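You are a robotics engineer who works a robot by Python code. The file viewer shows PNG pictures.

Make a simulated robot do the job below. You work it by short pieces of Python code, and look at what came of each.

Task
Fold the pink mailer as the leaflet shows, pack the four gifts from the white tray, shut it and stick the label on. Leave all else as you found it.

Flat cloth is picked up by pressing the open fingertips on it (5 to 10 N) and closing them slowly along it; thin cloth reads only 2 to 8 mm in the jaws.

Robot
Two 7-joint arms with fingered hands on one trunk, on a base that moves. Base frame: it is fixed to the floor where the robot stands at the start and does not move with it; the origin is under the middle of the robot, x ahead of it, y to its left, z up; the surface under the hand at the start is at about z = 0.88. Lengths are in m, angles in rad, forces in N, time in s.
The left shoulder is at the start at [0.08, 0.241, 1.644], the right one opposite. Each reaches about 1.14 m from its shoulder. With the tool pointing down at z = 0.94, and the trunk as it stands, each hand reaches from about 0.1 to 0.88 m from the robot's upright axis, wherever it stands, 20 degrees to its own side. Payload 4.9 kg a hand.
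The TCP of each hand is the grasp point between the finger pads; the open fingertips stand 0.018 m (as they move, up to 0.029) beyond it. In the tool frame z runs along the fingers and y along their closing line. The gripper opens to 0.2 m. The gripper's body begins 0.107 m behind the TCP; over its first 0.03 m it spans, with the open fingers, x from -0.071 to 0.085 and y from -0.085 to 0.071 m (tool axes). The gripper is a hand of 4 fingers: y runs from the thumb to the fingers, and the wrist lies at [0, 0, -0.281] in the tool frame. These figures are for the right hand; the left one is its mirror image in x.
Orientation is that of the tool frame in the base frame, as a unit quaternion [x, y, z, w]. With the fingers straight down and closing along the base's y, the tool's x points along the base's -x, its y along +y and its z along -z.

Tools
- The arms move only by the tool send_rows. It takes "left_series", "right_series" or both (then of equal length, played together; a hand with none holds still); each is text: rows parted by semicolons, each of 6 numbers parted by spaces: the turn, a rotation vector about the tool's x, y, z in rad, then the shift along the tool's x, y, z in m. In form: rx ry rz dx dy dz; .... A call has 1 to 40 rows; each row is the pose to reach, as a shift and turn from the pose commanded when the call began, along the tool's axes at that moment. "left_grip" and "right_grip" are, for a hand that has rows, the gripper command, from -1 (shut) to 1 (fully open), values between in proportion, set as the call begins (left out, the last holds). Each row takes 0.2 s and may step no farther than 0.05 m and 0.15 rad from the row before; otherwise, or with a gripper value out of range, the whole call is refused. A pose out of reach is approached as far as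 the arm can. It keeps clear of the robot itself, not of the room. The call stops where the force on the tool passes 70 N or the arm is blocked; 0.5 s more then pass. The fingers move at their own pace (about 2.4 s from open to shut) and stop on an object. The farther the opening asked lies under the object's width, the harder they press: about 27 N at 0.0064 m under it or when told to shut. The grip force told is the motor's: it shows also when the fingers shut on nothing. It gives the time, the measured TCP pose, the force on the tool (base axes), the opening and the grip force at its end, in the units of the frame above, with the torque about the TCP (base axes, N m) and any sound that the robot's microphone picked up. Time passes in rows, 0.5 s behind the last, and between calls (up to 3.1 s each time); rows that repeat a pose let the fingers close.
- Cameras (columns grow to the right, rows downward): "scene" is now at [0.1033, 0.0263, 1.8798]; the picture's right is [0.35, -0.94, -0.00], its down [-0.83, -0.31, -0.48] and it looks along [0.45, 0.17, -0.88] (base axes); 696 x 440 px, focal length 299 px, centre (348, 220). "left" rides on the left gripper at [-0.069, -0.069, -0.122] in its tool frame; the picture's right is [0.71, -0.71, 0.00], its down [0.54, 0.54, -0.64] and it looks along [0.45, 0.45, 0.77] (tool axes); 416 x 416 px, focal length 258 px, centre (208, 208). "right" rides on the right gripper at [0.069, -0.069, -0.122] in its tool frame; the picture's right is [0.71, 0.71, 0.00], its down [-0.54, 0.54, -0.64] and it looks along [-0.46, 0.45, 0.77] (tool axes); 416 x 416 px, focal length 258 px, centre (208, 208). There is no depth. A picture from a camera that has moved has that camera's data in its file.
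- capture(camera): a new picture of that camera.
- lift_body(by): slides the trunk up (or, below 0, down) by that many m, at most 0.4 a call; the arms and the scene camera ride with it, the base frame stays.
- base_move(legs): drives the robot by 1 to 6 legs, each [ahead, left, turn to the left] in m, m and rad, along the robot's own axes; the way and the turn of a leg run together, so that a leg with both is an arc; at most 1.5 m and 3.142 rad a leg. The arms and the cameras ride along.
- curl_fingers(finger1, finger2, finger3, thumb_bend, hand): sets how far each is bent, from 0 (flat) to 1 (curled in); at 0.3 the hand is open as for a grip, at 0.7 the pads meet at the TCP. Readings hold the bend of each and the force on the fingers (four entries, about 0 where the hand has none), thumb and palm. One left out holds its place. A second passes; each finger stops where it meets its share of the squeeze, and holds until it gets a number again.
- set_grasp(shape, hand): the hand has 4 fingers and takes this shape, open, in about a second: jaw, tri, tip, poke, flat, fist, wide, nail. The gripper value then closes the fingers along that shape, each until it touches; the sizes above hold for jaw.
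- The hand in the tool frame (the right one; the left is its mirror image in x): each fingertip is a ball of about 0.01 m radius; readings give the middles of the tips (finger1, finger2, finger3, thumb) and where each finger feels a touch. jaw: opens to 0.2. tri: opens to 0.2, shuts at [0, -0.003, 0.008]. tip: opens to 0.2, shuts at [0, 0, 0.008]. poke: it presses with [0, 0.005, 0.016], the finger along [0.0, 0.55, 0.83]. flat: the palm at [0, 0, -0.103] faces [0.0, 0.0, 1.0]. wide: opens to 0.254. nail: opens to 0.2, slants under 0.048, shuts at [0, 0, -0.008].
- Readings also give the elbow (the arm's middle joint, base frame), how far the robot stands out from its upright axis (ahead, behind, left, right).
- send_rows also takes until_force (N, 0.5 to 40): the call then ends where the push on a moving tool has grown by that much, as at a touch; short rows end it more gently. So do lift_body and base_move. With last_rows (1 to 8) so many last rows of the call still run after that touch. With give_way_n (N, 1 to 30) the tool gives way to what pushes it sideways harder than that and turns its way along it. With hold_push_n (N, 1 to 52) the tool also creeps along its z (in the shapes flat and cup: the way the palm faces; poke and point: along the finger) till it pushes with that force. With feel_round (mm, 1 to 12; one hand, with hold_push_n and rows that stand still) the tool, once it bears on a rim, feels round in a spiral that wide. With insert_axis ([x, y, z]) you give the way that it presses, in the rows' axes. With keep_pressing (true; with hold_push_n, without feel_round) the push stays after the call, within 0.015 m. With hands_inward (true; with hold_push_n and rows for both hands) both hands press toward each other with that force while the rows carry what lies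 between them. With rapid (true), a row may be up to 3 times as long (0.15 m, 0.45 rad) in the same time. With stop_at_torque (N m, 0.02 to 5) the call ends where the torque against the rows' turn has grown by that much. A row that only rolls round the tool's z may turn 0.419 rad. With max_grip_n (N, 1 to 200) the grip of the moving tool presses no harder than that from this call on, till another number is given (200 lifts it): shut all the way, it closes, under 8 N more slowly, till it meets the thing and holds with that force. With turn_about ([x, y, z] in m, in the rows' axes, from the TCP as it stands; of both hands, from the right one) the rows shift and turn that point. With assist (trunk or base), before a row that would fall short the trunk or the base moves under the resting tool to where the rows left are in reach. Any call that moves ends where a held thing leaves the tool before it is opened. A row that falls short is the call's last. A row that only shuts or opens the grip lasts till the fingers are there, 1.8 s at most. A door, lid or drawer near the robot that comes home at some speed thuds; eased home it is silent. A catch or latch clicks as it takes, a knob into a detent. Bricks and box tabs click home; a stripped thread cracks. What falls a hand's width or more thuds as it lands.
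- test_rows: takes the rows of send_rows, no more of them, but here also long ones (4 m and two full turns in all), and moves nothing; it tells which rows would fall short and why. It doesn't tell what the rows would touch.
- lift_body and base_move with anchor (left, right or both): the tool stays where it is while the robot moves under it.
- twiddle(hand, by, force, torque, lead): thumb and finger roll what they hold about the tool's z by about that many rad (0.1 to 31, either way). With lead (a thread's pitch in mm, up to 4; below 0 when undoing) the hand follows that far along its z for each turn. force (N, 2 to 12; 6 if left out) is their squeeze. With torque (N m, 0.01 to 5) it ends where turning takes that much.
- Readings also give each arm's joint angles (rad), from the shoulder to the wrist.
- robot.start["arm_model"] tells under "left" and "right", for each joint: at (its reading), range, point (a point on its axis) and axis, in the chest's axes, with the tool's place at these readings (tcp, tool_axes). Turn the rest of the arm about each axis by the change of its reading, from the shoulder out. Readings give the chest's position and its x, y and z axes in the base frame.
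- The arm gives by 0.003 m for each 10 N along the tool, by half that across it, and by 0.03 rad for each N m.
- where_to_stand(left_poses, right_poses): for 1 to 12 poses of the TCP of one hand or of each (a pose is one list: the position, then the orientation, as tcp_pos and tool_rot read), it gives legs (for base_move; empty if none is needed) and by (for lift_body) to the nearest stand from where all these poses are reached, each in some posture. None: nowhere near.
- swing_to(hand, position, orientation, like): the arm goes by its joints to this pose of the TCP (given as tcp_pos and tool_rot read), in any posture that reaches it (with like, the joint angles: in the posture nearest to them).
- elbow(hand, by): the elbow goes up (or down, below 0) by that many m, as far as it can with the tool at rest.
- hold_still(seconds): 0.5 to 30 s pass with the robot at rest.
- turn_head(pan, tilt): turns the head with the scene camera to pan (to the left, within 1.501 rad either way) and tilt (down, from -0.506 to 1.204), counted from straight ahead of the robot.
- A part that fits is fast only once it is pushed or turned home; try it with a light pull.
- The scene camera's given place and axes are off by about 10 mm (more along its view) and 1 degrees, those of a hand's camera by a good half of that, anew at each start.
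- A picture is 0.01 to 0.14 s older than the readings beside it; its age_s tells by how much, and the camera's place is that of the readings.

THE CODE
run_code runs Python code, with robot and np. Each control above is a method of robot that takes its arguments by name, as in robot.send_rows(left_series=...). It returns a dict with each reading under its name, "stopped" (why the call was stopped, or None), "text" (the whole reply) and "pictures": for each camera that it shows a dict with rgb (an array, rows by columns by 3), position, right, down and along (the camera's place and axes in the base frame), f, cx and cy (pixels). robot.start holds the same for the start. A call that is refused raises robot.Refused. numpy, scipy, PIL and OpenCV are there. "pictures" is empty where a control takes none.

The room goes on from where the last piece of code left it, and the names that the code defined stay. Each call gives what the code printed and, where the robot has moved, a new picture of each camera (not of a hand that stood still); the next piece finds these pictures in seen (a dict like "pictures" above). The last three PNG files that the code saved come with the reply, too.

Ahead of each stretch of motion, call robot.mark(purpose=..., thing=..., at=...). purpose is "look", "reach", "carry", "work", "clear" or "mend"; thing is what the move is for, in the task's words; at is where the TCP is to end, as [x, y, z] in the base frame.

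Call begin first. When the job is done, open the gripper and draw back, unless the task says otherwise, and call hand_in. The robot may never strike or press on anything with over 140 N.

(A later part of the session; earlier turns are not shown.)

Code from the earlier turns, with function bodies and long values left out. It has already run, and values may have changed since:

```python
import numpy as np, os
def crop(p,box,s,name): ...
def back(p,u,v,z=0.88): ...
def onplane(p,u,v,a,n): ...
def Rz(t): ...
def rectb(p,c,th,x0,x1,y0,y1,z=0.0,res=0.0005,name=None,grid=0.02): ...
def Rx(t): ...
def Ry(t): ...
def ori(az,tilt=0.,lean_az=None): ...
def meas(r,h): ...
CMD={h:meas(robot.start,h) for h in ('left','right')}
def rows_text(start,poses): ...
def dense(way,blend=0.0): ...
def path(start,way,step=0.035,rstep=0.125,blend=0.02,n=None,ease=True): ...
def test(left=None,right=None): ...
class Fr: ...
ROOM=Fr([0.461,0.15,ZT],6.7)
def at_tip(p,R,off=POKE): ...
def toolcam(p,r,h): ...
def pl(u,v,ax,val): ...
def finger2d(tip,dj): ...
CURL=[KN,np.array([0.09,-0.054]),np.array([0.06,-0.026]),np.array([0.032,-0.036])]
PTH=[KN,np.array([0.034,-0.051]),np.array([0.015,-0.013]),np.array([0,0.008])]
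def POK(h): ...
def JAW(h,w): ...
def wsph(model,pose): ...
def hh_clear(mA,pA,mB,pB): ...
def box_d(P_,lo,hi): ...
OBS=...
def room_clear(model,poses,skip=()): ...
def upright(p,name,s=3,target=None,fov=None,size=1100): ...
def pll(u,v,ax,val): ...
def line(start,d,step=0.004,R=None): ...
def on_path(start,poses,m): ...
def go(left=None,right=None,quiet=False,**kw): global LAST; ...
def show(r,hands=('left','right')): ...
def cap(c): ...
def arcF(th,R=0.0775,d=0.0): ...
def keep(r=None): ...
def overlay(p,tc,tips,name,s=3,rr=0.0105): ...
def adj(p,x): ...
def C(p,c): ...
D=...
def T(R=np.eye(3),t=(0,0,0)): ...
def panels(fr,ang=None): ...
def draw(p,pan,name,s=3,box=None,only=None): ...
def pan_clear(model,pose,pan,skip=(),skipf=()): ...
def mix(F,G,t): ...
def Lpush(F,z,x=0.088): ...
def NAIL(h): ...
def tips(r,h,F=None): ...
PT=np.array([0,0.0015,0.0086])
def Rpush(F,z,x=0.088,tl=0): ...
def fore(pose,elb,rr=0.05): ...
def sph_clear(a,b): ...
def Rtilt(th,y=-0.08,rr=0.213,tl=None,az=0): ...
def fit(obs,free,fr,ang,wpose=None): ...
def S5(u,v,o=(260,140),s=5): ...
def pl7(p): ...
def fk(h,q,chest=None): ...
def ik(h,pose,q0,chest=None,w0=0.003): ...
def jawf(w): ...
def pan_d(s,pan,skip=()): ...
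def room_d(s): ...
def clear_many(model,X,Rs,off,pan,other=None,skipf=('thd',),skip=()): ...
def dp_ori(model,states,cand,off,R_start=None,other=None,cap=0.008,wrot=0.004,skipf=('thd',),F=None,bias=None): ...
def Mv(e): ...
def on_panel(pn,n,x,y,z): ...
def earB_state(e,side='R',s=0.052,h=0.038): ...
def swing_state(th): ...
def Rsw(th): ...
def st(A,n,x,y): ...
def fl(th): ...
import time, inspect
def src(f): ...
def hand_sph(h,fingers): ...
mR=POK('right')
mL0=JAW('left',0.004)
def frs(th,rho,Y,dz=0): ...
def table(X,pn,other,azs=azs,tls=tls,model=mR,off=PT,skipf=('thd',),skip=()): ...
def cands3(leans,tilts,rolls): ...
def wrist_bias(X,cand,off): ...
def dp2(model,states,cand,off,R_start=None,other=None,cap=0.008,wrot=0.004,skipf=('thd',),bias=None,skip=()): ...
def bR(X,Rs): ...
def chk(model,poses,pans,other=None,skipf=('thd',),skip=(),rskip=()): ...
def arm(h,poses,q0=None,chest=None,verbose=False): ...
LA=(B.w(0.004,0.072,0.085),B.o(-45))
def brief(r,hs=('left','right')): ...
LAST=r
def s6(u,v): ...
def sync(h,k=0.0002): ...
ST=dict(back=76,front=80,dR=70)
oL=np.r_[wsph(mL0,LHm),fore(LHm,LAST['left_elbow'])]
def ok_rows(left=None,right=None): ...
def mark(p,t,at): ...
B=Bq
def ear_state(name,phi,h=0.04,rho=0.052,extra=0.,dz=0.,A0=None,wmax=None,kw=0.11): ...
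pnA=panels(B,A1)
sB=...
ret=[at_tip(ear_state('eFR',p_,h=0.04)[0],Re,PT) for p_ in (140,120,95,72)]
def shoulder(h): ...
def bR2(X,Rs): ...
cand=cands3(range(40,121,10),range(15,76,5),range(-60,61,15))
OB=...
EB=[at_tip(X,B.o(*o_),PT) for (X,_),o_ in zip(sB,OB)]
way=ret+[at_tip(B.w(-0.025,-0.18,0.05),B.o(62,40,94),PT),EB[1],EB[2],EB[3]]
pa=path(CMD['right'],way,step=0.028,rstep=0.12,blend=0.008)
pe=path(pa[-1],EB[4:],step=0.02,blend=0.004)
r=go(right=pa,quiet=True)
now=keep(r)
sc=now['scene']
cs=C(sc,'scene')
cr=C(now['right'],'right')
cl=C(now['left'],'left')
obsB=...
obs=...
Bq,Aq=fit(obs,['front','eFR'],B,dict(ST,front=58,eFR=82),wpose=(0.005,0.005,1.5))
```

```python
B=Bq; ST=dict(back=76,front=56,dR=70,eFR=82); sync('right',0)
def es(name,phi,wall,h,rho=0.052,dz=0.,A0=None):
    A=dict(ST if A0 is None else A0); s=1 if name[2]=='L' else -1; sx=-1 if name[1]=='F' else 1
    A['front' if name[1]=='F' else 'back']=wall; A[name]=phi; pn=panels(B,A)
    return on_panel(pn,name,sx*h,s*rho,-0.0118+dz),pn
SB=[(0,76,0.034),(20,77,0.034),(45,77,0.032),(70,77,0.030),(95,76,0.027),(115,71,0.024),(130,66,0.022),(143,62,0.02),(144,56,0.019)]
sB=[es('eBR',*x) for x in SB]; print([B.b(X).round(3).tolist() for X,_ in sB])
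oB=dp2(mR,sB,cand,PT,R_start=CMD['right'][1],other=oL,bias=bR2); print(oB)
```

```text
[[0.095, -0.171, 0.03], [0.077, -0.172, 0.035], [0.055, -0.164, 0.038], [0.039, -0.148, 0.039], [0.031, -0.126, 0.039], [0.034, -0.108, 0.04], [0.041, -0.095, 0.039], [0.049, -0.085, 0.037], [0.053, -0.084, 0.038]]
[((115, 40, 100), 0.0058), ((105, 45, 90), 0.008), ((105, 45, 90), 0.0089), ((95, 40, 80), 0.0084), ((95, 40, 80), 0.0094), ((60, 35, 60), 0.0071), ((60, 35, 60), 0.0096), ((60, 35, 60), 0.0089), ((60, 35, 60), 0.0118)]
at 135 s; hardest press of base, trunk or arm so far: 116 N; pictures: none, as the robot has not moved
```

```python
OB=[(108,42,98),(106,44,92),(104,44,88),(96,41,81),(88,39,75),(70,36,64),(62,35,60),(60,35,60),(60,35,60)]
EB=[at_tip(X,B.o(*o_),PT) for (X,_),o_ in zip(sB,OB)]
cl_=[pan_clear(mR,p_,s_[1],skipf=('thd',)) for p_,s_ in zip(EB,sB)]; print(cl_)
pe=path(CMD['right'],EB,step=0.018,rstep=0.1,blend=0.004); rc=room_clear(mR,pe); print(len(pe),rc,arm('right',pe))
if min(c_[0] for c_ in cl_)>0.001 and min(v[0] for v in rc.values())>0.005 and ok_rows(right=pe):
    mark('work','right back ear of the pink mailer',pe[-1][0])
    r=go(right=pe,quiet=True); brief(r); mx=keep(r); print(tips(r,'right',B).round(4)[3],r['right_touch'])
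    pn=sB[-1][1]
    draw(C(mx['scene'],'scene'),pn,'b.png',s=6,box=(265,160,445,325)); draw(C(mx['right'],'right'),pn,'a.png',s=3)
```

```text
[(0.0052, 'eBR', 'thm'), (0.0079, 'eBR', 'f2d'), (0.0083, 'dR', 'f2p'), (0.0087, 'eBR', 'f2d'), (0.002, 'eFR', 'f1m'), (-0.0032, 'eFR', 'f1p'), (0.0099, 'eBR', 'f2d'), (0.0089, 'back', 'f3m'), (0.0118, 'eBR', 'f3m')]
13 {'table': (0.02, 'thd', 0), 'trayrim': (0.032, 'cam', 1), 'tea': (0.016, 'cam', 1)} {'margin': (0.74, 6, 3), 'err': np.float64(0.0), 'wall': np.float64(0.311), 'furn': np.float64(0.189), 'q': array([ 0.62, -0.07, -0.91,  1.42,  0.46, -0.99, -1.01])}
at 135 s; hardest press of base, trunk or arm so far: 116 N; pictures: none, as the robot has not moved
```

```python
OB=[(108,42,98),(106,44,92),(104,44,88),(96,41,81),(90,38,74),(64,34,58),(60,35,58),(60,35,60),(60,35,60)]
EB=[at_tip(X,B.o(*o_),PT) for (X,_),o_ in zip(sB,OB)]
cl_=[pan_clear(mR,p_,s_[1],skipf=('thd',)) for p_,s_ in zip(EB,sB)]; print(cl_)
pe=path(CMD['right'],EB,step=0.018,rstep=0.1,blend=0.004); rc=room_clear(mR,pe)
print(len(pe),rc,[round(pan_clear(mR,p_,{'eFR':sB[0][1]['eFR']})[0],3) for p_ in pe])
if min(c_[0] for c_ in cl_)>0.001 and min(v[0] for v in rc.values())>0.005 and ok_rows(right=pe):
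    mark('work','right back ear of the pink mailer',pe[-1][0])
    r=go(right=pe,quiet=True); brief(r); mx=keep(r); print(tips(r,'right',B).round(4)[3],r['right_touch'])
    pn=sB[-1][1]
    draw(C(mx['scene'],'scene'),pn,'b.png',s=6,box=(265,160,445,325)); draw(C(mx['right'],'right'),pn,'a.png',s=3)
```

```text
[(0.0052, 'eBR', 'thm'), (0.0079, 'eBR', 'f2d'), (0.0083, 'dR', 'f2p'), (0.0087, 'eBR', 'f2d'), (0.0032, 'eFR', 'f1m'), (0.0069, 'eBR', 'f2d'), (0.0098, 'eBR', 'f2d'), (0.0089, 'back', 'f3m'), (0.0118, 'eBR', 'f3m')]
13 {'table': (0.02, 'thd', 0), 'trayrim': (0.032, 'cam', 1), 'tea': (0.016, 'cam', 1)} [0.09, 0.079, 0.066, 0.05, 0.032, 0.01, -0.004, -0.011, -0.01, -0.002, 0.012, 0.025, 0.029]
t 138.4 stopped None
  left [0.5137, 0.2089, 0.8998] F [-0.5, -0.3, 24.9] ff [0.1, 0.0, 0.1, 0.0, 0.0, 0.1] w 0.0075 q [0.227, -0.026, -0.293, 1.464, -0.012, -1.44, -0.689] elb [0.1098, 0.2394, 1.2768]
  right [0.5427, 0.0518, 0.9268] F [-0.7, -0.3, 0.5] ff [0.1, 0.1, 0.0, 0.0, 1.0, 0.0] w 0.0 q [0.696, -0.093, -0.96, 1.431, 0.445, -1.004, -1.035] elb [0.0858, -0.2013, 1.2789]
[ 0.0519 -0.0842  0.0376] [None, None, None, [-0.0071, -0.0009, 0.019]]
at 139 s; hardest press of base, trunk or arm so far: 116 N; pictures: scene, right, b.png, a.png
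```

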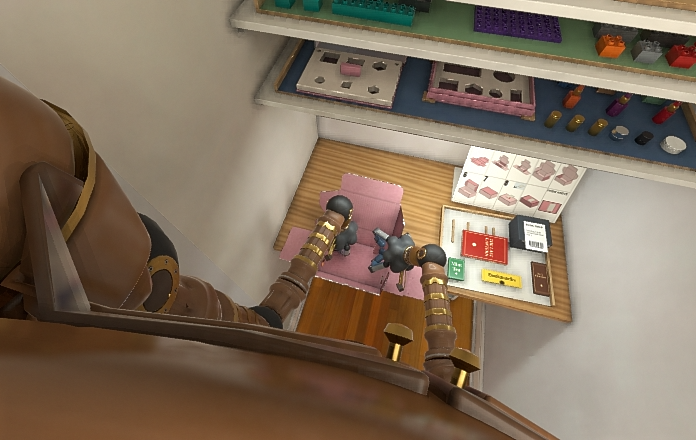

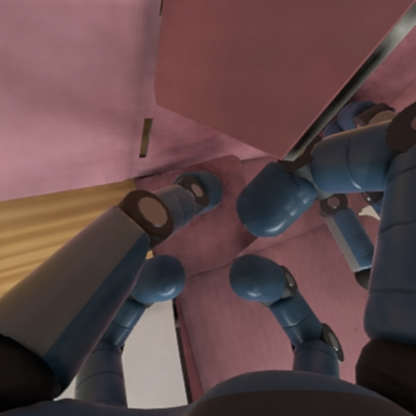

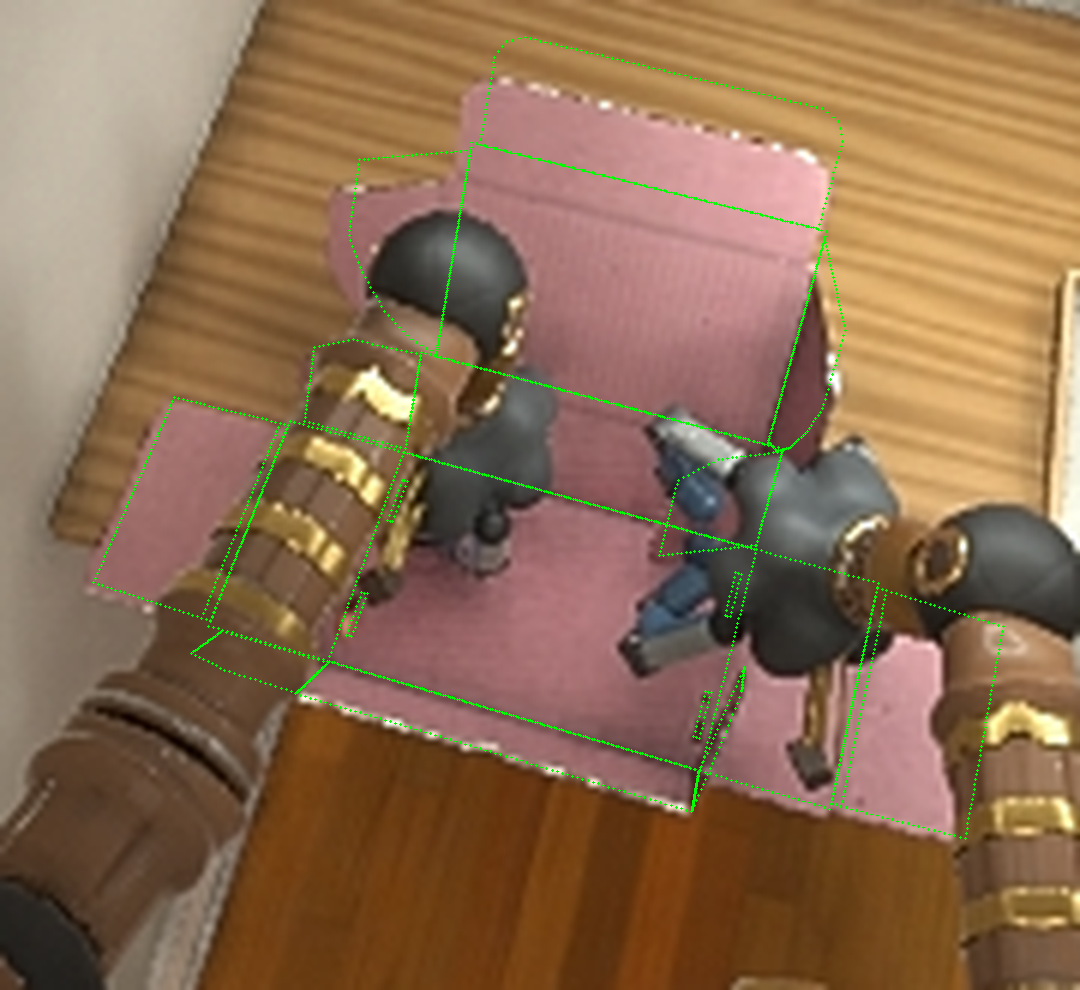

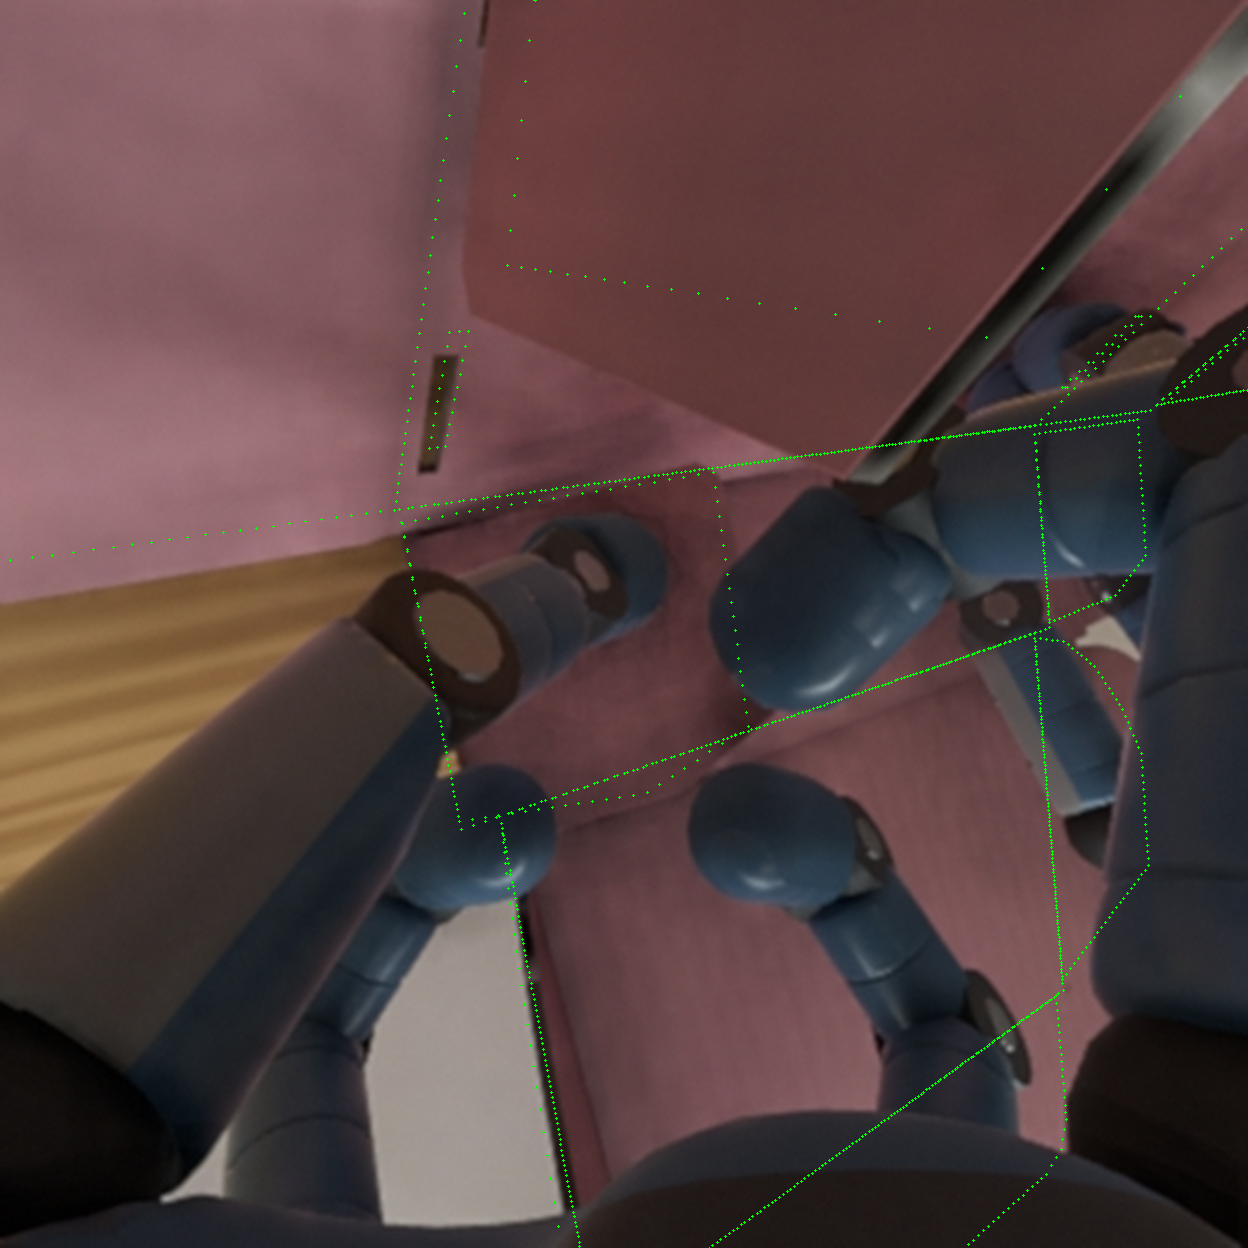

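```python
cs=C(mx['scene'],'scene'); cr=C(mx['right'],'right'); cl=C(mx['left'],'left')
def s6(u,v,o=(265,160)): return (o[0]+u/6,o[1]+v/6)
obs=[(cl,571/2,22/2,'base',(-0.056,0.111)),(cl,556/2,169/2,'base',(-0.026,0.111)),
     (cr,447/3,355/3,'base',(0.026,-0.111)),(cr,428/3,471/3,'base',(0.056,-0.111)),(cr,484/3,46/3,'base',(-0.026,-0.111)),
     (cr,712/3,466/3,'eBR',(0.003,-0.071)),(cr,470/3,312/3,'eFR',(-0.003,-0.071)),(cr,850/3,478/3,'eFR',(-0.060,-0.071)),
     (cs,*s6(88,590),'iL',(-0.0695,D['hi'])),(cs,*s6(300,692),'front',(-0.077,0.119)),(cs,*s6(688,810),'front',(-0.077,-0.119)),
     (cs,*s6(470,182),'lid',(0.149,0.104)),(cs,*s6(812,265),'lid',(0.149,-0.104))]
Bq,Aq=fit(obs,['front','back','eFR','eBR'],B,dict(ST,back=63,eBR=140),wpose=(0.005,0.005,1.5)); print(Bq.c,Bq.deg)
print(tips(LAST,'right',Bq)[3])
pn=panels(Bq,Aq); tp=tips(LAST,'right')[3]; M=pn['eBR'][1]; print((tp-M[:3,3])@M[:3,:3])
draw(cr,pn,'a.png',s=3)
```

```text
shift [ 0.0027 -0.0021  1.0159] {'front': np.float64(56.5), 'back': np.float64(67.9), 'eFR': np.float64(81.4), 'eBR': np.float64(153.3)} res [-0.7  0.5 -0.8  0.4  0.9 -0.3  1.1 -1.   2.1 -0.7 -2.1 -1.  -0.1 -0.4
  0.3 -1.5  2.  -0.6  0.7  0.3  2.6 -1.1 -2.4 -0.9 -0.4 -0.9]
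[0.49062045 0.13503492 0.8813    ] 4.489411657373045
[ 0.04778675 -0.0829312   0.03760566]
[ 0.02438923 -0.05011694 -0.01940685]
at 139 s; hardest press of base, trunk or arm so far: 116 N; pictures: a.png
```

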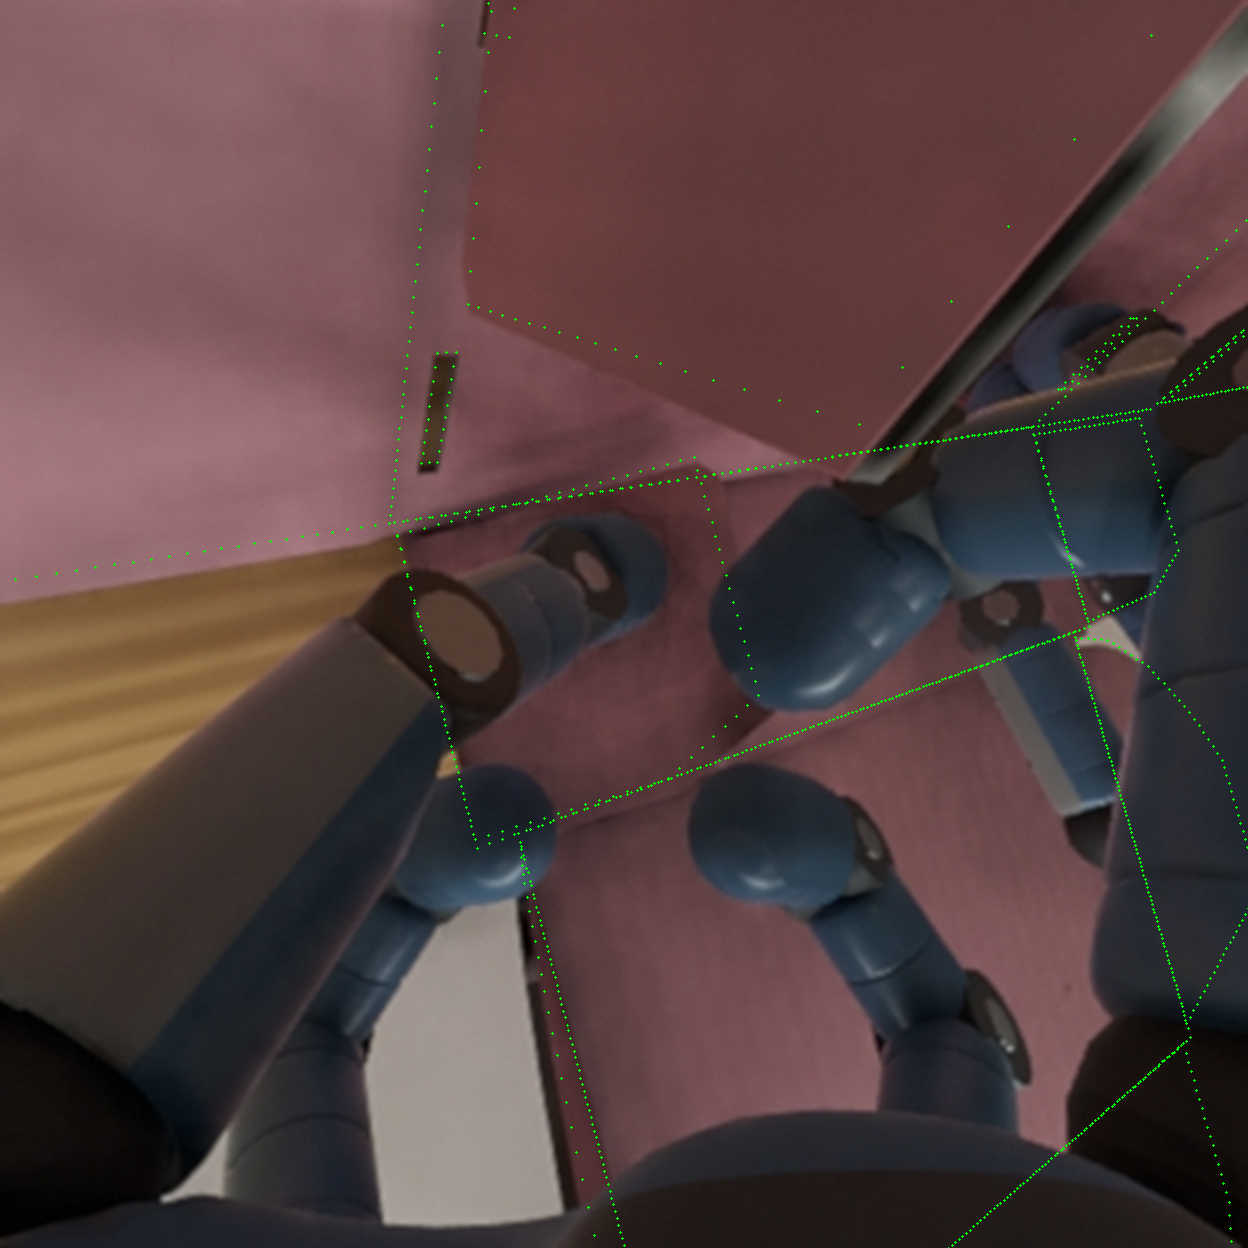

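```python
B=Bq; ST=dict(back=66,front=56,dR=70,eFR=82,eBR=82)
print('CURL',np.round(CURL,3).tolist()); print('PTH',np.round(PTH,3).tolist()); print(ROOM.b(B.c),B.deg)
UP=dict(back=90,front=90,dR=70,eFR=84,eBR=84); pnU=panels(B,UP); pnS=panels(B,ST)
cand=cands3(range(0,181,15),range(0,61,5),range(-180,180,15)); Rs=np.array([B.o(*c) for c in cand]); print(len(cand))
for XY in [(0.0,-0.03),(0.0,-0.06),(0.02,-0.04),(-0.01,-0.01),(0.03,-0.16),(0.04,-0.21)]:
    X=B.w(*XY,0.0118); c=np.minimum(clear_many(mR,X,Rs,PT,pnU,None),clear_many(mR,X,Rs,PT,pnS,None))
    i=np.argsort(-c)[:4]; print(XY,[(cand[k],round(c[k],3)) for k in i])
```

```text
CURL [[0.055, -0.131], [0.09, -0.054], [0.06, -0.026], [0.032, -0.036]]
PTH [[0.055, -0.131], [0.034, -0.051], [0.015, -0.013], [0.0, 0.008]]
[ 0.02767217 -0.01831871  0.0013    ] 4.489411657373045
4056
(0.0, -0.03) [((30, 15, 0), np.float64(-0.0)), ((-30, 15, 0), np.float64(-0.001)), ((45, 10, 90), np.float64(-0.002)), ((30, 15, 15), np.float64(-0.002))]
(0.0, -0.06) [((15, 20, 15), np.float64(-0.008)), ((120, 20, 15), np.float64(-0.008)), ((60, 15, 0), np.float64(-0.008)), ((-60, 15, 0), np.float64(-0.008))]
(0.02, -0.04) [((135, 20, 0), np.float64(-0.0)), ((-45, 20, 0), np.float64(-0.002)), ((135, 20, 15), np.float64(-0.003)), ((30, 30, 0), np.float64(-0.003))]
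(-0.01, -0.01) [((30, 20, 75), np.float64(0.001)), ((30, 25, 75), np.float64(0.001)), ((-30, 10, 60), np.float64(-0.0)), ((45, 15, 105), np.float64(-0.0))]
(0.03, -0.16) [((255, 25, 105), np.float64(0.009)), ((255, 25, 120), np.float64(0.009)), ((255, 30, 120), np.float64(0.008)), ((240, 30, 105), np.float64(0.008))]
(0.04, -0.21) [((-120, 5, 60), np.float64(0.022)), ((240, 5, 75), np.float64(0.022)), ((240, 5, 90), np.float64(0.022)), ((225, 10, 105), np.float64(0.022))]
at 139 s; hardest press of base, trunk or arm so far: 116 N; pictures: none, as the robot has not moved
```

```python
mLp=POK('left'); mR0=JAW('right',0.004); shL=shoulder('left')
def bL(X,Rs):
    w=X+Rs@np.array([0,0,-0.29]); yr=(w-ROOM.c)@ROOM.R[:,1]
    return 0.3*np.maximum(0,yr-0.225)+0.3*np.maximum(0,np.linalg.norm(w-shL,axis=1)-0.82)+0.1*np.maximum(0,np.minimum(0.2-w[:,0],w[:,2]-1.1))
candL=[(az,tl_,ln) for ln in range(-90,61,15) for tl_ in range(10,71,10) for az in range(-165,166,15)]; print(len(candL))
RH=(B.w(0.022,-0.035,0.022),B.o(45,18,50)); oR=np.r_[wsph(mR0,RH),fore(RH,[0.09,-0.2,1.28])]
SBL=[(0,66,0.036,0.094,0),(0,66,0.036,0.055,-0.006),(25,68,0.036,0.055,0),(50,70,0.036,0.054,0),(75,70,0.034,0.052,0),(100,70,0.032,0.052,0),(122,66,0.028,0.052,0),(143,61,0.026,0.052,0),(144,56,0.025,0.052,0)]
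sBL=[es('eBL',*x) for x in SBL]; print([B.b(X).round(3).tolist() for X,_ in sBL])
t0=time.time(); oBL=dp2(mLp,sBL,candL,PT,other=oR,bias=bL); print(oBL,time.time()-t0)
SFL=[(0,56,0.04,0.052,-0.008),(25,60,0.04,0.052,0),(50,64,0.04,0.052,0),(75,64,0.036,0.052,0),(100,64,0.032,0.052,0),(122,63,0.028,0.052,0),(143,62,0.026,0.052,0),(144,56,0.025,0.052,0)]
sFL=[es('eFL',*x) for x in SFL]; print([B.b(X).round(3).tolist() for X,_ in sFL])
oFL=dp2(mLp,sFL,candL,PT,other=oR,bias=bL); print(oFL)
```

```text
1771
[[0.101, 0.213, 0.028], [0.106, 0.174, 0.026], [0.077, 0.174, 0.038], [0.056, 0.163, 0.045], [0.043, 0.144, 0.048], [0.036, 0.122, 0.048], [0.041, 0.101, 0.046], [0.052, 0.085, 0.042], [0.056, 0.084, 0.043]]
[((165, 20, -15), 0.0097), ((165, 20, -45), -0.0001), ((-165, 20, -45), 0.0038), ((-165, 20, -45), 0.0075), ((-165, 20, -45), 0.0087), ((-165, 30, -45), 0.0094), ((-165, 30, -45), 0.0108), ((-165, 30, -45), 0.01), ((-165, 30, -45), 0.0115)] 10.12848711013794
[[-0.114, 0.171, 0.022], [-0.086, 0.171, 0.04], [-0.064, 0.161, 0.05], [-0.049, 0.144, 0.053], [-0.042, 0.122, 0.052], [-0.043, 0.101, 0.048], [-0.052, 0.085, 0.042], [-0.056, 0.084, 0.043]]
[((-45, 10, -45), 0.0082), ((-45, 10, -45), 0.0075), ((-45, 10, -90), 0.0084), ((-30, 20, -90), 0.0075), ((-30, 20, -90), 0.0063), ((-30, 30, -90), 0.0071), ((-30, 30, -90), 0.005), ((-30, 30, -90), 0.0064)]
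at 139 s; hardest press of base, trunk or arm so far: 116 N; pictures: none, as the robot has not moved
```

```python
qLc=np.array(LAST['left_joint angles'])
SBL=[(0,66,0.04,0.094,0),(0,66,0.04,0.062,-0.005),(25,68,0.04,0.061,0),(50,70,0.038,0.058,0),(75,70,0.036,0.055,0),(100,70,0.032,0.054,0),(122,66,0.028,0.054,0),(143,61,0.026,0.054,0),(144,56,0.025,0.054,0)]
sBL=[es('eBL',*x) for x in SBL]
for rng in (range(-150,-19,10),range(-20,151,10)):
    candL=[(az,tl_,ln) for ln in range(-90,46,15) for tl_ in range(10,61,10) for az in rng]
    o_=dp2(mLp,sBL,candL,PT,other=oR,bias=bL); print(o_)
    ps=[at_tip(X,B.o(*c_[0]),PT) for (X,_),c_ in zip(sBL,o_)]
    print([pan_clear(mLp,p_,s_[1],skipf=('thd',))[1:] for p_,s_ in zip(ps,sBL)],room_clear(mLp,ps))
    print(arm('left',path((LA[0]+[0,0,0.05],LA[1]),ps),qLc))
```

```text
[((-100, 30, 0), 0.0084), ((-100, 20, -45), 0.0015), ((-90, 20, -30), 0.0031), ((-80, 30, -30), 0.0088), ((-80, 30, -30), 0.0114), ((-80, 30, -45), 0.0099), ((-80, 30, -45), 0.0137), ((-80, 30, -45), 0.008), ((-80, 30, -45), 0.0112)]
[('dL', 'f3p'), ('eBL', 'thm'), ('eBL', 'thm'), ('eBL', 'thm'), ('eBL', 'f2d'), ('eBL', 'f2d'), ('dL', 'f3p'), ('eBL', 'f3m'), ('eBL', 'f3m')] {'table': (0.02, 'thd', 1), 'wall': (0.01, 'cam', 0)}
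{'margin': (0.33, 6, 0), 'err': np.float64(0.0), 'wall': np.float64(0.021), 'furn': np.float64(0.127), 'q': array([ 0.26, -0.19, -0.04,  1.6 ,  0.45, -1.13, -1.68])}
[((-10, 20, -15), 0.0075), ((0, 30, -15), -0.0027), ((10, 30, 0), 0.0009), ((-20, 30, -30), 0.0001), ((-20, 40, -30), 0.006), ((-20, 40, -30), 0.0142), ((-20, 40, -30), 0.0156), ((-20, 40, -30), 0.0078), ((-20, 40, -30), 0.008)]
[('eBL', 'f1m'), ('eBL', 'thm'), ('eBL', 'thm'), ('eBL', 'thm'), ('eBL', 'thm'), ('eBL', 'thm'), ('eBL', 'f2m'), ('eBL', 'f2m'), ('eBL', 'f2m')] {'table': (0.02, 'thd', 1), 'wall': (0.007, 'f3p', 0)}
{'margin': (0.33, 6, 0), 'err': np.float64(0.0), 'wall': np.float64(0.022), 'furn': np.float64(0.125), 'q': array([ 0.38, -0.3 , -0.11,  1.62,  0.56, -0.85, -0.82])}
at 139 s; hardest press of base, trunk or arm so far: 116 N; pictures: none, as the robot has not moved
```

```python
A2=dict(ST,eBL=82)
def ps_(A,n,x,y,z=-0.0118): pn=panels(B,A); return on_panel(pn,n,x,y,z),pn
candL=[(az,tl_,ln) for ln in range(-90,46,15) for tl_ in range(10,61,10) for az in range(-150,-9,10)]
for (x_,d_) in [(0.05,0.046),(0.035,0.036)]:
    sts=[ps_(dict(A2,back=60),'dL',x_-0.015,d_+0.035,0.03),ps_(dict(A2,back=60),'dL',x_-0.015,d_+0.035,-0.014),ps_(dict(A2,back=60),'dL',x_,d_,-0.016)]+[ps_(dict(A2,back=t),'dL',x_,d_) for t in (70,80,92)]
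    o_=dp2(mLp,sts,candL,PT,R_start=B.o(-80,30,-30),other=oR,bias=bL); print([B.b(X).round(3).tolist() for X,_ in sts]); print(o_)
    ps=[at_tip(X,B.o(*c_[0]),PT) for (X,_),c_ in zip(sts,o_)]
    print([pan_clear(mLp,p_,s_[1],skipf=('thd',))[1:] for p_,s_ in zip(ps,sts)],room_clear(mLp,ps)); print(arm('left',path((LA[0]+[0,0,0.05],LA[1]),ps),qLc))
```

```text
[[0.106, 0.19, 0.112], [0.144, 0.19, 0.09], [0.153, 0.155, 0.102], [0.13, 0.155, 0.115], [0.109, 0.155, 0.123], [0.083, 0.155, 0.127]]
[((-90, 20, -30), 0.0132), ((-110, 10, -75), 0.0071), ((-130, 10, -90), 0.0004), ((-140, 10, -90), 0.004), ((-140, 10, -75), 0.0068), ((-150, 20, -60), 0.0081)]
[('dL', 'f3m'), ('dL', 'f3d'), ('dL', 'thm'), ('dL', 'f3d'), ('dL', 'thm'), ('dL', 'f1d')] {'wall': (0.007, 'cam', 1)}
{'margin': (0.17, 7, 17), 'err': np.float64(0.0), 'wall': np.float64(0.023), 'furn': np.float64(0.054), 'q': array([ 0.41, -0.02, -0.1 ,  1.69,  0.33, -1.57, -2.84])}
[[0.098, 0.18, 0.099], [0.136, 0.18, 0.077], [0.145, 0.145, 0.089], [0.125, 0.145, 0.101], [0.107, 0.145, 0.108], [0.083, 0.145, 0.112]]
[((-120, 20, -30), 0.0094), ((-120, 10, -90), 0.0036), ((-130, 20, -90), 0.0019), ((-130, 20, -90), 0.0033), ((-140, 20, -75), 0.0064), ((-130, 20, -45), 0.0049)]
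[('dL', 'f3m'), ('dL', 'f3d'), ('dL', 'thm'), ('dL', 'thm'), ('dL', 'thm'), ('dL', 'thm')] {'wall': (0.009, 'cam', 0)}
{'margin': (0.31, 6, 0), 'err': np.float64(0.0), 'wall': np.float64(0.025), 'furn': np.float64(0.083), 'q': array([ 0.3 , -0.07, -0.03,  1.71,  0.29, -1.45, -2.47])}
at 139 s; hardest press of base, trunk or arm so far: 116 N; pictures: none, as the robot has not moved
```

```python
OBS0=dict(OBS)
def with_wall(m):
    OBS['wall']=([-0.25,0.306-m,-1],[0.7,0.5,1.5])
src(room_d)
with_wall(0.010)
def bL(X,Rs):
    w=X+Rs@np.array([0,0,-0.29]); Pb=(w-ROOM.c)@ROOM.R
    return 0.3*np.maximum(0,Pb[:,1]-0.22)+0.3*np.maximum(0,np.linalg.norm(w-shL,axis=1)-0.82)+0.1*np.maximum(0,np.minimum(0.2-w[:,0],w[:,2]-1.1))+0.3*np.maximum(0,0.085-box_d(Pb,*OBS['shelf']))
candL=[(az,tl_,ln) for ln in range(-90,46,15) for tl_ in range(10,51,10) for az in range(-140,21,10)]
for (x_,d_) in [(0.075,0.057),(0.108,0.057)]:
    sts=[ps_(dict(A2,back=60),'dL',x_,0.087,0.03),ps_(dict(A2,back=60),'dL',x_,0.087,-0.014),ps_(dict(A2,back=60),'dL',x_,d_,-0.016)]+[ps_(dict(A2,back=t),'dL',x_,d_) for t in (70,80,90)]
    o_=dp2(mLp,sts,candL,PT,R_start=B.o(-80,30,-30),other=oR,bias=bL); print([B.b(X).round(3).tolist() for X,_ in sts]); print(o_)
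    ps=[at_tip(X,B.o(*c_[0]),PT) for (X,_),c_ in zip(sts,o_)]
    print([pan_clear(mLp,p_,s_[1],skipf=('thd',)) for p_,s_ in zip(ps,sts)],room_clear(mLp,ps)); print(arm('left',path((LA[0]+[0,0,0.05],LA[1]),ps),qLc))
with_wall(0)
```

```text
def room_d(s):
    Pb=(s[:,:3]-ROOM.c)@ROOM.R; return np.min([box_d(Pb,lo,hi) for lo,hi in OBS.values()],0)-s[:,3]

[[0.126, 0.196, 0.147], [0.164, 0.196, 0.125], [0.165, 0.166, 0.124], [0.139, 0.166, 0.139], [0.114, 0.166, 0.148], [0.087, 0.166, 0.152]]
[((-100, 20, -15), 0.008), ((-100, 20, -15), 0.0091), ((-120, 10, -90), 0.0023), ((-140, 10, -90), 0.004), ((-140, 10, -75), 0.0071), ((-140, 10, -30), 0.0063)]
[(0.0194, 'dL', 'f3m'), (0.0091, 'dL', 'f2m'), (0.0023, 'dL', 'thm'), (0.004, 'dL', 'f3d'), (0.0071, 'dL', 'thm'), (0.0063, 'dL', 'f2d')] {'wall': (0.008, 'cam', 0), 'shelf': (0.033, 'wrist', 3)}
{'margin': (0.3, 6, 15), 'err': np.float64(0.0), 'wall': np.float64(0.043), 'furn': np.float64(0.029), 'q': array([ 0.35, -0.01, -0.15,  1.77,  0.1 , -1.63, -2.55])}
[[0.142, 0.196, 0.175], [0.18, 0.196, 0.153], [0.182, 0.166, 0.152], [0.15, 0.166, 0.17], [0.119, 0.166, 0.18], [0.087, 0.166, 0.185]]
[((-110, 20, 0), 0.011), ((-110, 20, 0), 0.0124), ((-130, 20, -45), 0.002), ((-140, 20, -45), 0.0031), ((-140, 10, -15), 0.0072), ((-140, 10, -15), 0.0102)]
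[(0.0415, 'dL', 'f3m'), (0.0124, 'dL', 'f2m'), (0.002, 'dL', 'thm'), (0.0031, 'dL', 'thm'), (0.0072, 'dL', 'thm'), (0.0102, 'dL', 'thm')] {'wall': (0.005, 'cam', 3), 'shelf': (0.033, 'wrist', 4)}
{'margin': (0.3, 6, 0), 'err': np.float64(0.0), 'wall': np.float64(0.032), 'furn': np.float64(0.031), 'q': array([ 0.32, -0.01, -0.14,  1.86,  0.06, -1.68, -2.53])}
at 139 s; hardest press of base, trunk or arm so far: 116 N; pictures: none, as the robot has not moved
```

```python
A3=dict(back=79,front=82,dR=70,eFR=82,eBR=82,eFL=82,eBL=82)
def side_state(n,al,be,pan_,x,y,dz=0.,A0=None):
    A=dict(A3 if A0 is None else A0); A['s'+n]=al; A['i'+n]=be
    if al>60: A['eF'+n]=A['eB'+n]=max(A['eF'+n],min(90,al))
    pn=panels(B,A); s=1 if n=='L' else -1
    return on_panel(pn,pan_+n,x,s*y,-0.0118+dz),pn
SL=[(0,0,'s',-0.098,0.064,-0.006),(0,0,'s',-0.058,0.064,-0.004),(15,0,'s',-0.058,0.064),(35,0,'s',-0.056,0.066),(55,3,'i',-0.05,0.01),(72,6,'i',-0.047,0.035),(88,10,'i',-0.045,0.058),
    (91,30,'i',-0.045,0.06),(91,55,'i',-0.045,0.057),(90,80,'i',-0.045,0.049),(90,105,'i',-0.045,0.042),(90,130,'i',-0.045,0.039),(90,155,'i',-0.045,0.037),(90,180,'i',-0.045,0.035)]
sL=[side_state('L',*x) for x in SL]; print([B.b(X).round(3).tolist() for X,_ in sL])
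with_wall(0.008)
candL=[(az,tl_,ln) for ln in range(-60,31,10) for tl_ in range(15,86,10) for az in range(-50,121,10)]; print(len(candL))
o_=dp2(mLp,sL,candL,PT,R_start=B.o(-30,30,-30),bias=bL); print(o_)
ps=[at_tip(X,B.o(*c_[0]),PT) for (X,_),c_ in zip(sL,o_)]
print([pan_clear(mLp,p_,s_[1],skipf=('thd',)) for p_,s_ in zip(ps,sL)]); with_wall(0); print(room_clear(mLp,ps))
for o3 in [(90,31,-38),(90,35,-33),(90,28,-45),(80,31,-38),(100,31,-38)]:
    print(o3,[pan_clear(mLp,at_tip(X,B.o(*o3),PT),pn_,skipf=('thd',)) for X,pn_ in sL[6:]])
```

```text
[[-0.098, 0.184, -0.018], [-0.058, 0.184, -0.016], [-0.058, 0.185, 0.005], [-0.056, 0.181, 0.028], [-0.05, 0.185, 0.073], [-0.047, 0.165, 0.114], [-0.045, 0.126, 0.145], [-0.045, 0.096, 0.143], [-0.045, 0.075, 0.127], [-0.045, 0.07, 0.105], [-0.045, 0.072, 0.084], [-0.045, 0.077, 0.067], [-0.045, 0.088, 0.053], [-0.045, 0.102, 0.045]]
1440
[((-30, 75, 0), 0.0346), ((-30, 75, 0), 0.0097), ((-20, 75, 10), 0.0093), ((-20, 65, -10), 0.0085), ((-30, 55, -10), 0.0079), ((-40, 35, 0), 0.0066), ((-30, 25, 0), 0.0089), ((-20, 25, 0), 0.0103), ((-10, 25, 10), 0.0105), ((0, 25, 20), 0.0112), ((10, 25, 20), 0.0125), ((20, 15, 30), 0.0087), ((20, 15, 30), 0.0003), ((30, 15, -40), 0.0001)]
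[(0.0383, 'front', 'f2m'), (0.0097, 'front', 'f2p'), (0.0093, 'sL', 'thm'), (0.0085, 'sL', 'thm'), (0.0079, 'iL', 'thm'), (0.0066, 'iL', 'f2d'), (0.0089, 'iL', 'thm'), (0.0103, 'iL', 'thm'), (0.0105, 'iL', 'thm'), (0.0112, 'iL', 'thm'), (0.0125, 'iL', 'thm'), (0.0087, 'front', 'thm'), (0.0003, 'front', 'thm'), (0.0001, 'sL', 'f2d')]
{'table': (0.013, 'thd', 1), 'wall': (0.03, 'f3p', 3)}
(90, 31, -38) [(-0.0029, 'iL', 'thm'), (0.0062, 'iL', 'thm'), (0.0137, 'iL', 'thm'), (0.0207, 'iL', 'thm'), (0.0106, 'rL', 'f2m'), (0.0003, 'sL', 'f2d'), (-0.0053, 'front', 'f3d'), (-0.0049, 'front', 'f3d')]
(90, 35, -33) [(-0.0038, 'iL', 'thm'), (0.0054, 'iL', 'thm'), (0.0129, 'iL', 'thm'), (0.0198, 'iL', 'thm'), (0.0098, 'rL', 'f2m'), (-0.0008, 'sL', 'f2d'), (-0.0033, 'front', 'f3d'), (-0.0022, 'front', 'f3d')]
(90, 28, -45) [(-0.0021, 'iL', 'thm'), (0.0071, 'iL', 'thm'), (0.0146, 'iL', 'thm'), (0.0215, 'iL', 'thm'), (0.0108, 'rL', 'f2m'), (0.001, 'rL', 'f2d'), (-0.0049, 'front', 'f3d'), (-0.0078, 'front', 'f3d')]
(80, 31, -38) [(-0.004, 'iL', 'thm'), (0.0052, 'iL', 'thm'), (0.0126, 'iL', 'thm'), (0.0194, 'iL', 'thm'), (0.0135, 'sL', 'f2m'), (0.0026, 'front', 'f3d'), (-0.0062, 'front', 'f3d'), (-0.0053, 'front', 'f3d')]
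(100, 31, -38) [(-0.0018, 'iL', 'thm'), (0.0074, 'iL', 'thm'), (0.0149, 'iL', 'thm'), (0.0201, 'iL', 'f2m'), (0.007, 'rL', 'f2m'), (-0.0023, 'sL', 'f2d'), (-0.0046, 'front', 'f3d'), (-0.0055, 'front', 'f3d')]
at 139 s; hardest press of base, trunk or arm so far: 116 N; pictures: none, as the robot has not moved
```

```python
from scipy.spatial.distance import cdist
Lposes=[at_tip(X,B.o(*c_[0]),PT) for (X,_),c_ in zip(sL,o_)]+[at_tip(X,B.o(90,31,-38),PT) for X,_ in sL[6:]]
Lposes+=[at_tip(X,B.o(-80,30,-40),PT) for X,_ in sBL]+[at_tip(X,B.o(*c_[0]),PT) for (X,_),c_ in zip(sFL,oFL)]+[at_tip(B.w(-0.09,0.09,0.06),B.o(-30,30,-20),PT)]
Lenv=np.vstack([wsph(mLp,p_) for p_ in Lposes]); print(Lenv.shape)
pns=[panels(B,ST),panels(B,dict(A3,back=90,front=90,sL=90,iL=90)),panels(B,dict(A3,back=90,front=90,sL=90,iL=50)),panels(B,dict(A3,eFR=95,eBR=95))]
candR=[(az,tl_,ln) for ln in range(0,121,15) for tl_ in range(0,36,5) for az in range(0,151,15)]; Rs=np.array([B.o(*c) for c in candR]); off=np.array([0,0,0.008])
res=[]
for Xh in (0.005,0.02,0.035):
    for Yh in (-0.02,-0.04,-0.06):
        X=B.w(Xh,Yh,0.016); c=np.min([clear_many(mR0,X,Rs,off,pn_,None,('f1d','f2d','f3d','thd'),('base',)) for pn_ in pns],0)
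        for k in np.argsort(-c)[:60]:
            s=wsph(mR0,at_tip(X,Rs[k])); h=(cdist(s[:,:3],Lenv[:,:3])-Lenv[:,3]-s[:,3:4]).min()
            res.append((round(min(c[k]+0.008,h),4),Xh,Yh,candR[k],round(c[k],3),round(h,3)))
res.sort(reverse=True)
for x in res[:14]: print(x)
```

```text
(3120, 4)
(np.float64(-0.0118), 0.005, -0.06, (60, 0, 90), np.float64(0.0), np.float64(-0.012))
(np.float64(-0.0118), 0.005, -0.06, (60, 0, 0), np.float64(0.0), np.float64(-0.012))
(np.float64(-0.016), 0.035, -0.06, (150, 20, 15), np.float64(-0.005), np.float64(-0.016))
(np.float64(-0.016), 0.035, -0.06, (60, 20, 15), np.float64(-0.005), np.float64(-0.016))
(np.float64(-0.0165), 0.005, -0.06, (135, 5, 15), np.float64(0.001), np.float64(-0.016))
(np.float64(-0.0165), 0.005, -0.06, (45, 5, 15), np.float64(0.001), np.float64(-0.016))
(np.float64(-0.0169), 0.02, -0.06, (90, 15, 15), np.float64(-0.001), np.float64(-0.017))
(np.float64(-0.0169), 0.005, -0.06, (105, 5, 0), np.float64(0.001), np.float64(-0.017))
(np.float64(-0.0169), 0.005, -0.06, (15, 5, 0), np.float64(0.001), np.float64(-0.017))
(np.float64(-0.017), 0.035, -0.06, (45, 10, 0), np.float64(-0.004), np.float64(-0.017))
(np.float64(-0.0171), 0.035, -0.06, (75, 20, 15), np.float64(-0.005), np.float64(-0.017))
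(np.float64(-0.0172), 0.02, -0.06, (45, 5, 0), np.float64(-0.001), np.float64(-0.017))
(np.float64(-0.0176), 0.02, -0.06, (105, 10, 0), np.float64(-0.001), np.float64(-0.018))
(np.float64(-0.0176), 0.02, -0.06, (75, 10, 0), np.float64(0.003), np.float64(-0.018))
at 139 s; hardest press of base, trunk or arm so far: 116 N; pictures: none, as the robot has not moved
```

```python
groups={'roll_dp':Lposes[:14],'roll90':Lposes[14:22],'eBL':Lposes[22:31],'eFL':Lposes[31:39],'fr':Lposes[39:]}
candR=[(az,tl_,ln) for ln in range(0,91,10) for tl_ in range(0,41,5) for az in range(0,151,15)]; Rs=np.array([B.o(*c) for c in candR])
res=[]
for Xh in (0.0,0.015,0.03,0.042):
    for Yh in (-0.03,-0.05,-0.07):
        X=B.w(Xh,Yh,0.016); c=np.min([clear_many(mR0,X,Rs,off,pn_,None,('f1d','f2d','f3d','thd'),('base',)) for pn_ in pns],0)
        for k in np.where(c>-0.002)[0]:
            s=wsph(mR0,at_tip(X,Rs[k])); res.append((((s[:,:3]-B.c)@B.R[:,1]+s[:,3]).max(),Xh,Yh,candR[k],round(c[k],3)))
res.sort(key=lambda x:x[0])
for x in res[:10]:
    s=wsph(mR0,at_tip(B.w(x[1],x[2],0.016),B.o(*x[3]))); out={}
    for g,ps in groups.items():
        E=np.vstack([wsph(mLp,p_) for p_ in ps]); out[g]=round((cdist(s[:,:3],E[:,:3])-E[:,3]-s[:,3:4]).min(),3)
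    print(round(x[0],3),x[1:],{k:float(v) for k,v in out.items()})
```

```text
-0.019 (0.0, -0.05, (45, 25, 40), np.float64(-0.002)) {'roll_dp': -0.017, 'roll90': 0.065, 'eBL': 0.049, 'eFL': 0.065, 'fr': 0.068}
-0.019 (0.0, -0.05, (135, 25, 40), np.float64(-0.002)) {'roll_dp': -0.017, 'roll90': 0.065, 'eBL': 0.049, 'eFL': 0.065, 'fr': 0.068}
-0.012 (0.0, -0.05, (30, 20, 40), np.float64(0.001)) {'roll_dp': -0.024, 'roll90': 0.059, 'eBL': 0.048, 'eFL': 0.059, 'fr': 0.053}
-0.012 (0.0, -0.05, (120, 20, 40), np.float64(0.001)) {'roll_dp': -0.024, 'roll90': 0.059, 'eBL': 0.048, 'eFL': 0.059, 'fr': 0.06}
-0.011 (0.015, -0.05, (45, 25, 30), np.float64(-0.002)) {'roll_dp': -0.02, 'roll90': 0.058, 'eBL': 0.04, 'eFL': 0.061, 'fr': 0.06}
-0.011 (0.015, -0.05, (135, 25, 30), np.float64(-0.002)) {'roll_dp': -0.02, 'roll90': 0.058, 'eBL': 0.04, 'eFL': 0.061, 'fr': 0.06}
-0.011 (0.0, -0.05, (45, 25, 30), np.float64(-0.001)) {'roll_dp': -0.023, 'roll90': 0.055, 'eBL': 0.047, 'eFL': 0.055, 'fr': 0.06}
-0.011 (0.0, -0.05, (135, 25, 30), np.float64(-0.001)) {'roll_dp': -0.023, 'roll90': 0.055, 'eBL': 0.047, 'eFL': 0.055, 'fr': 0.06}
-0.01 (0.015, -0.05, (120, 25, 30), np.float64(0.001)) {'roll_dp': -0.024, 'roll90': 0.058, 'eBL': 0.047, 'eFL': 0.057, 'fr': 0.06}
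-0.01 (0.015, -0.05, (30, 25, 30), np.float64(0.001)) {'roll_dp': -0.024, 'roll90': 0.058, 'eBL': 0.047, 'eFL': 0.057, 'fr': 0.051}
at 139 s; hardest press of base, trunk or arm so far: 116 N; pictures: none, as the robot has not moved
```

```python
RHo=(120,22,30); RH=at_tip(B.w(0.012,-0.046,0.016),B.o(*RHo))
pnS=panels(B,ST); LHm=meas(LAST,'left'); oL=np.r_[wsph(mL0,LHm),fore(LHm,LAST['left_elbow'])]
sts=[es('eBR',135,66,0.023),es('eBR',115,66,0.025),es('eBR',95,66,0.027),(es('eBR',76,66,0.03)[0],pnS),(B.w(0.035,-0.165,0.065),pnS),(B.w(0.01,-0.165,0.10),pnS),(B.w(-0.01,-0.14,0.125),pnS)]
cand=cands3(range(30,101,10),range(15,56,5),range(-30,91,15))
o_=dp2(mR,sts,cand,PT,R_start=CMD['right'][1],other=oL,bias=bR2); print(o_); print([B.b(X).round(3).tolist() for X,_ in sts])
```

```text
[((45, 50, 60), 0.0132), ((35, 55, 50), 0.0087), ((35, 55, 50), 0.0094), ((35, 50, 50), 0.008), ((35, 50, 50), 0.0143), ((35, 50, 50), 0.0328), ((35, 50, 50), 0.0386)]
[[0.044, -0.091, 0.039], [0.038, -0.108, 0.044], [0.038, -0.126, 0.046], [0.044, -0.143, 0.047], [0.035, -0.165, 0.065], [0.01, -0.165, 0.1], [-0.01, -0.14, 0.125]]
at 139 s; hardest press of base, trunk or arm so far: 116 N; pictures: none, as the robot has not moved
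```

```python
OO=[(50,42,57),(40,50,52),(37,53,50),(37,51,50),(45,45,50),(62,36,48),(80,28,45)]
way=[at_tip(X,B.o(*c_),PT) for (X,_),c_ in zip(sts,OO)]
pa=path(CMD['right'],way,step=0.026,rstep=0.12,blend=0.008)
dn=path(CMD['right'],way,step=0.008,rstep=0.04,blend=0.008)
c1=[pan_clear(mR,p_,pnS,skip=('eBR',)) for p_ in dn]; c2=[pan_clear(mR,p_,{'eBR':pnS['eBR']}) for p_ in dn]
print(len(pa),min(c1),[c_[0] for c_ in c2]); ck=chk(mR,dn,pnS,oL,skip=('eBR',)); print(ck,arm('right',pa))
if min(c1)[0]>0.003 and ck['other']>0.01 and ok_rows(right=pa):
    mark('clear','right back ear of the pink mailer',pa[-1][0])
    r=go(right=pa,quiet=True); brief(r,['right'])
    if not r['stopped']:
        mark('reach','base of the pink mailer (to hold it down)',RH[0])
        r=robot.curl_fingers(finger1=0.7,finger2=0.7,finger3=0.7,thumb_bend=0.7,hand='right'); LAST=r; brief(r,['right']); print(r['right_fingertips'],r['right_bend'],r['right_shape'],r['right_grip_force'])
```

```text
13 (0.0013, 'eFR', 'f1m') [-0.0104, -0.0105, -0.0079, -0.0054, -0.006, -0.0077, -0.0088, -0.0078, -0.0062, -0.0087, -0.0127, -0.01, -0.0112, -0.0047, 0.003, 0.0095, 0.0139, 0.0183, 0.0228, 0.0254, 0.0254, 0.0256, 0.0262, 0.0273, 0.0289, 0.0307, 0.0329, 0.0354, 0.0369, 0.0373, 0.0381, 0.0393, 0.0409, 0.0428, 0.045, 0.0474, 0.0501, 0.0515]
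{'pan': (0.0013, 'eFR', 'f1m', 16), 'room': {'table': (0.028, 'thd', 0)}, 'other': 0.049} {'margin': (0.71, 4, 12), 'err': np.float64(0.0), 'wall': np.float64(0.396), 'furn': np.float64(0.188), 'q': array([ 0.56, -0.34, -0.69,  1.86,  0.14, -1.25, -1.44])}
at 139 s; hardest press of base, trunk or arm so far: 116 N; pictures: none, as the robot has not moved
```

```python
OO=[(50,42,57),(40,50,52),(35,54,50),(35,52,50),(36,50,50),(58,39,48),(80,28,45)]
PP=[X for X,_ in sts]; PP[4]=B.w(0.04,-0.162,0.068)
way=[at_tip(X,B.o(*c_),PT) for X,c_ in zip(PP,OO)]
pa=path(CMD['right'],way,step=0.026,rstep=0.125,blend=0.008); dn=path(CMD['right'],way,step=0.008,rstep=0.04,blend=0.008)
c1=[pan_clear(mR,p_,pnS,skip=('eBR',)) for p_ in dn]; ck=chk(mR,dn,pnS,oL,skip=('eBR',)); print(len(pa),ck)
if min(c1)[0]>0.003 and ck['other']>0.01 and ok_rows(right=pa):
    mark('clear','right back ear of the pink mailer',pa[-1][0])
    r=go(right=pa,quiet=True); brief(r,['right'])
    if not r['stopped']:
        mark('reach','base of the pink mailer (to hold it down)',RH[0])
        r=robot.curl_fingers(finger1=0.7,finger2=0.7,finger3=0.7,thumb_bend=0.7,hand='right'); LAST=r; brief(r,['right']); print(r['right_fingertips'],r['right_bend'],r['right_shape'],r['right_grip_force'])
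```

```text
14 {'pan': (0.0061, 'dR', 'f2p', 12), 'room': {'table': (0.028, 'thd', 0)}, 'other': 0.049}
t 143.0 stopped None
  right [0.4883, -0.0101, 1.0137] F [-0.4, 0.6, 0.0] ff [0.1, 0.0, 0.0, 0.0, 0.0, 0.1] w 0.0 q [0.19, -0.276, -0.438, 1.868, 0.182, -1.225, -1.293] elb [-0.0004, -0.2083, 1.2823]
t 144.9 stopped None
  right [0.4879, -0.0095, 1.0149] F [1.4, -0.1, 1.3] ff [0.0, 0.0, 0.0, 0.0, 0.0, 0.0] w 0.0151 q [0.19, -0.276, -0.44, 1.869, 0.183, -1.225, -1.29] elb [-0.0004, -0.2083, 1.2823]
[[0.0138, -0.0012, -0.0197], [-0.0016, 0.0098, -0.0208], [-0.0138, -0.0023, -0.0218], [-0.0005, -0.0074, 0.0056]] [0.77, 0.79, 0.77, 0.71] fingers 0.2
at 145 s; hardest press of base, trunk or arm so far: 116 N; pictures: scene, right
```

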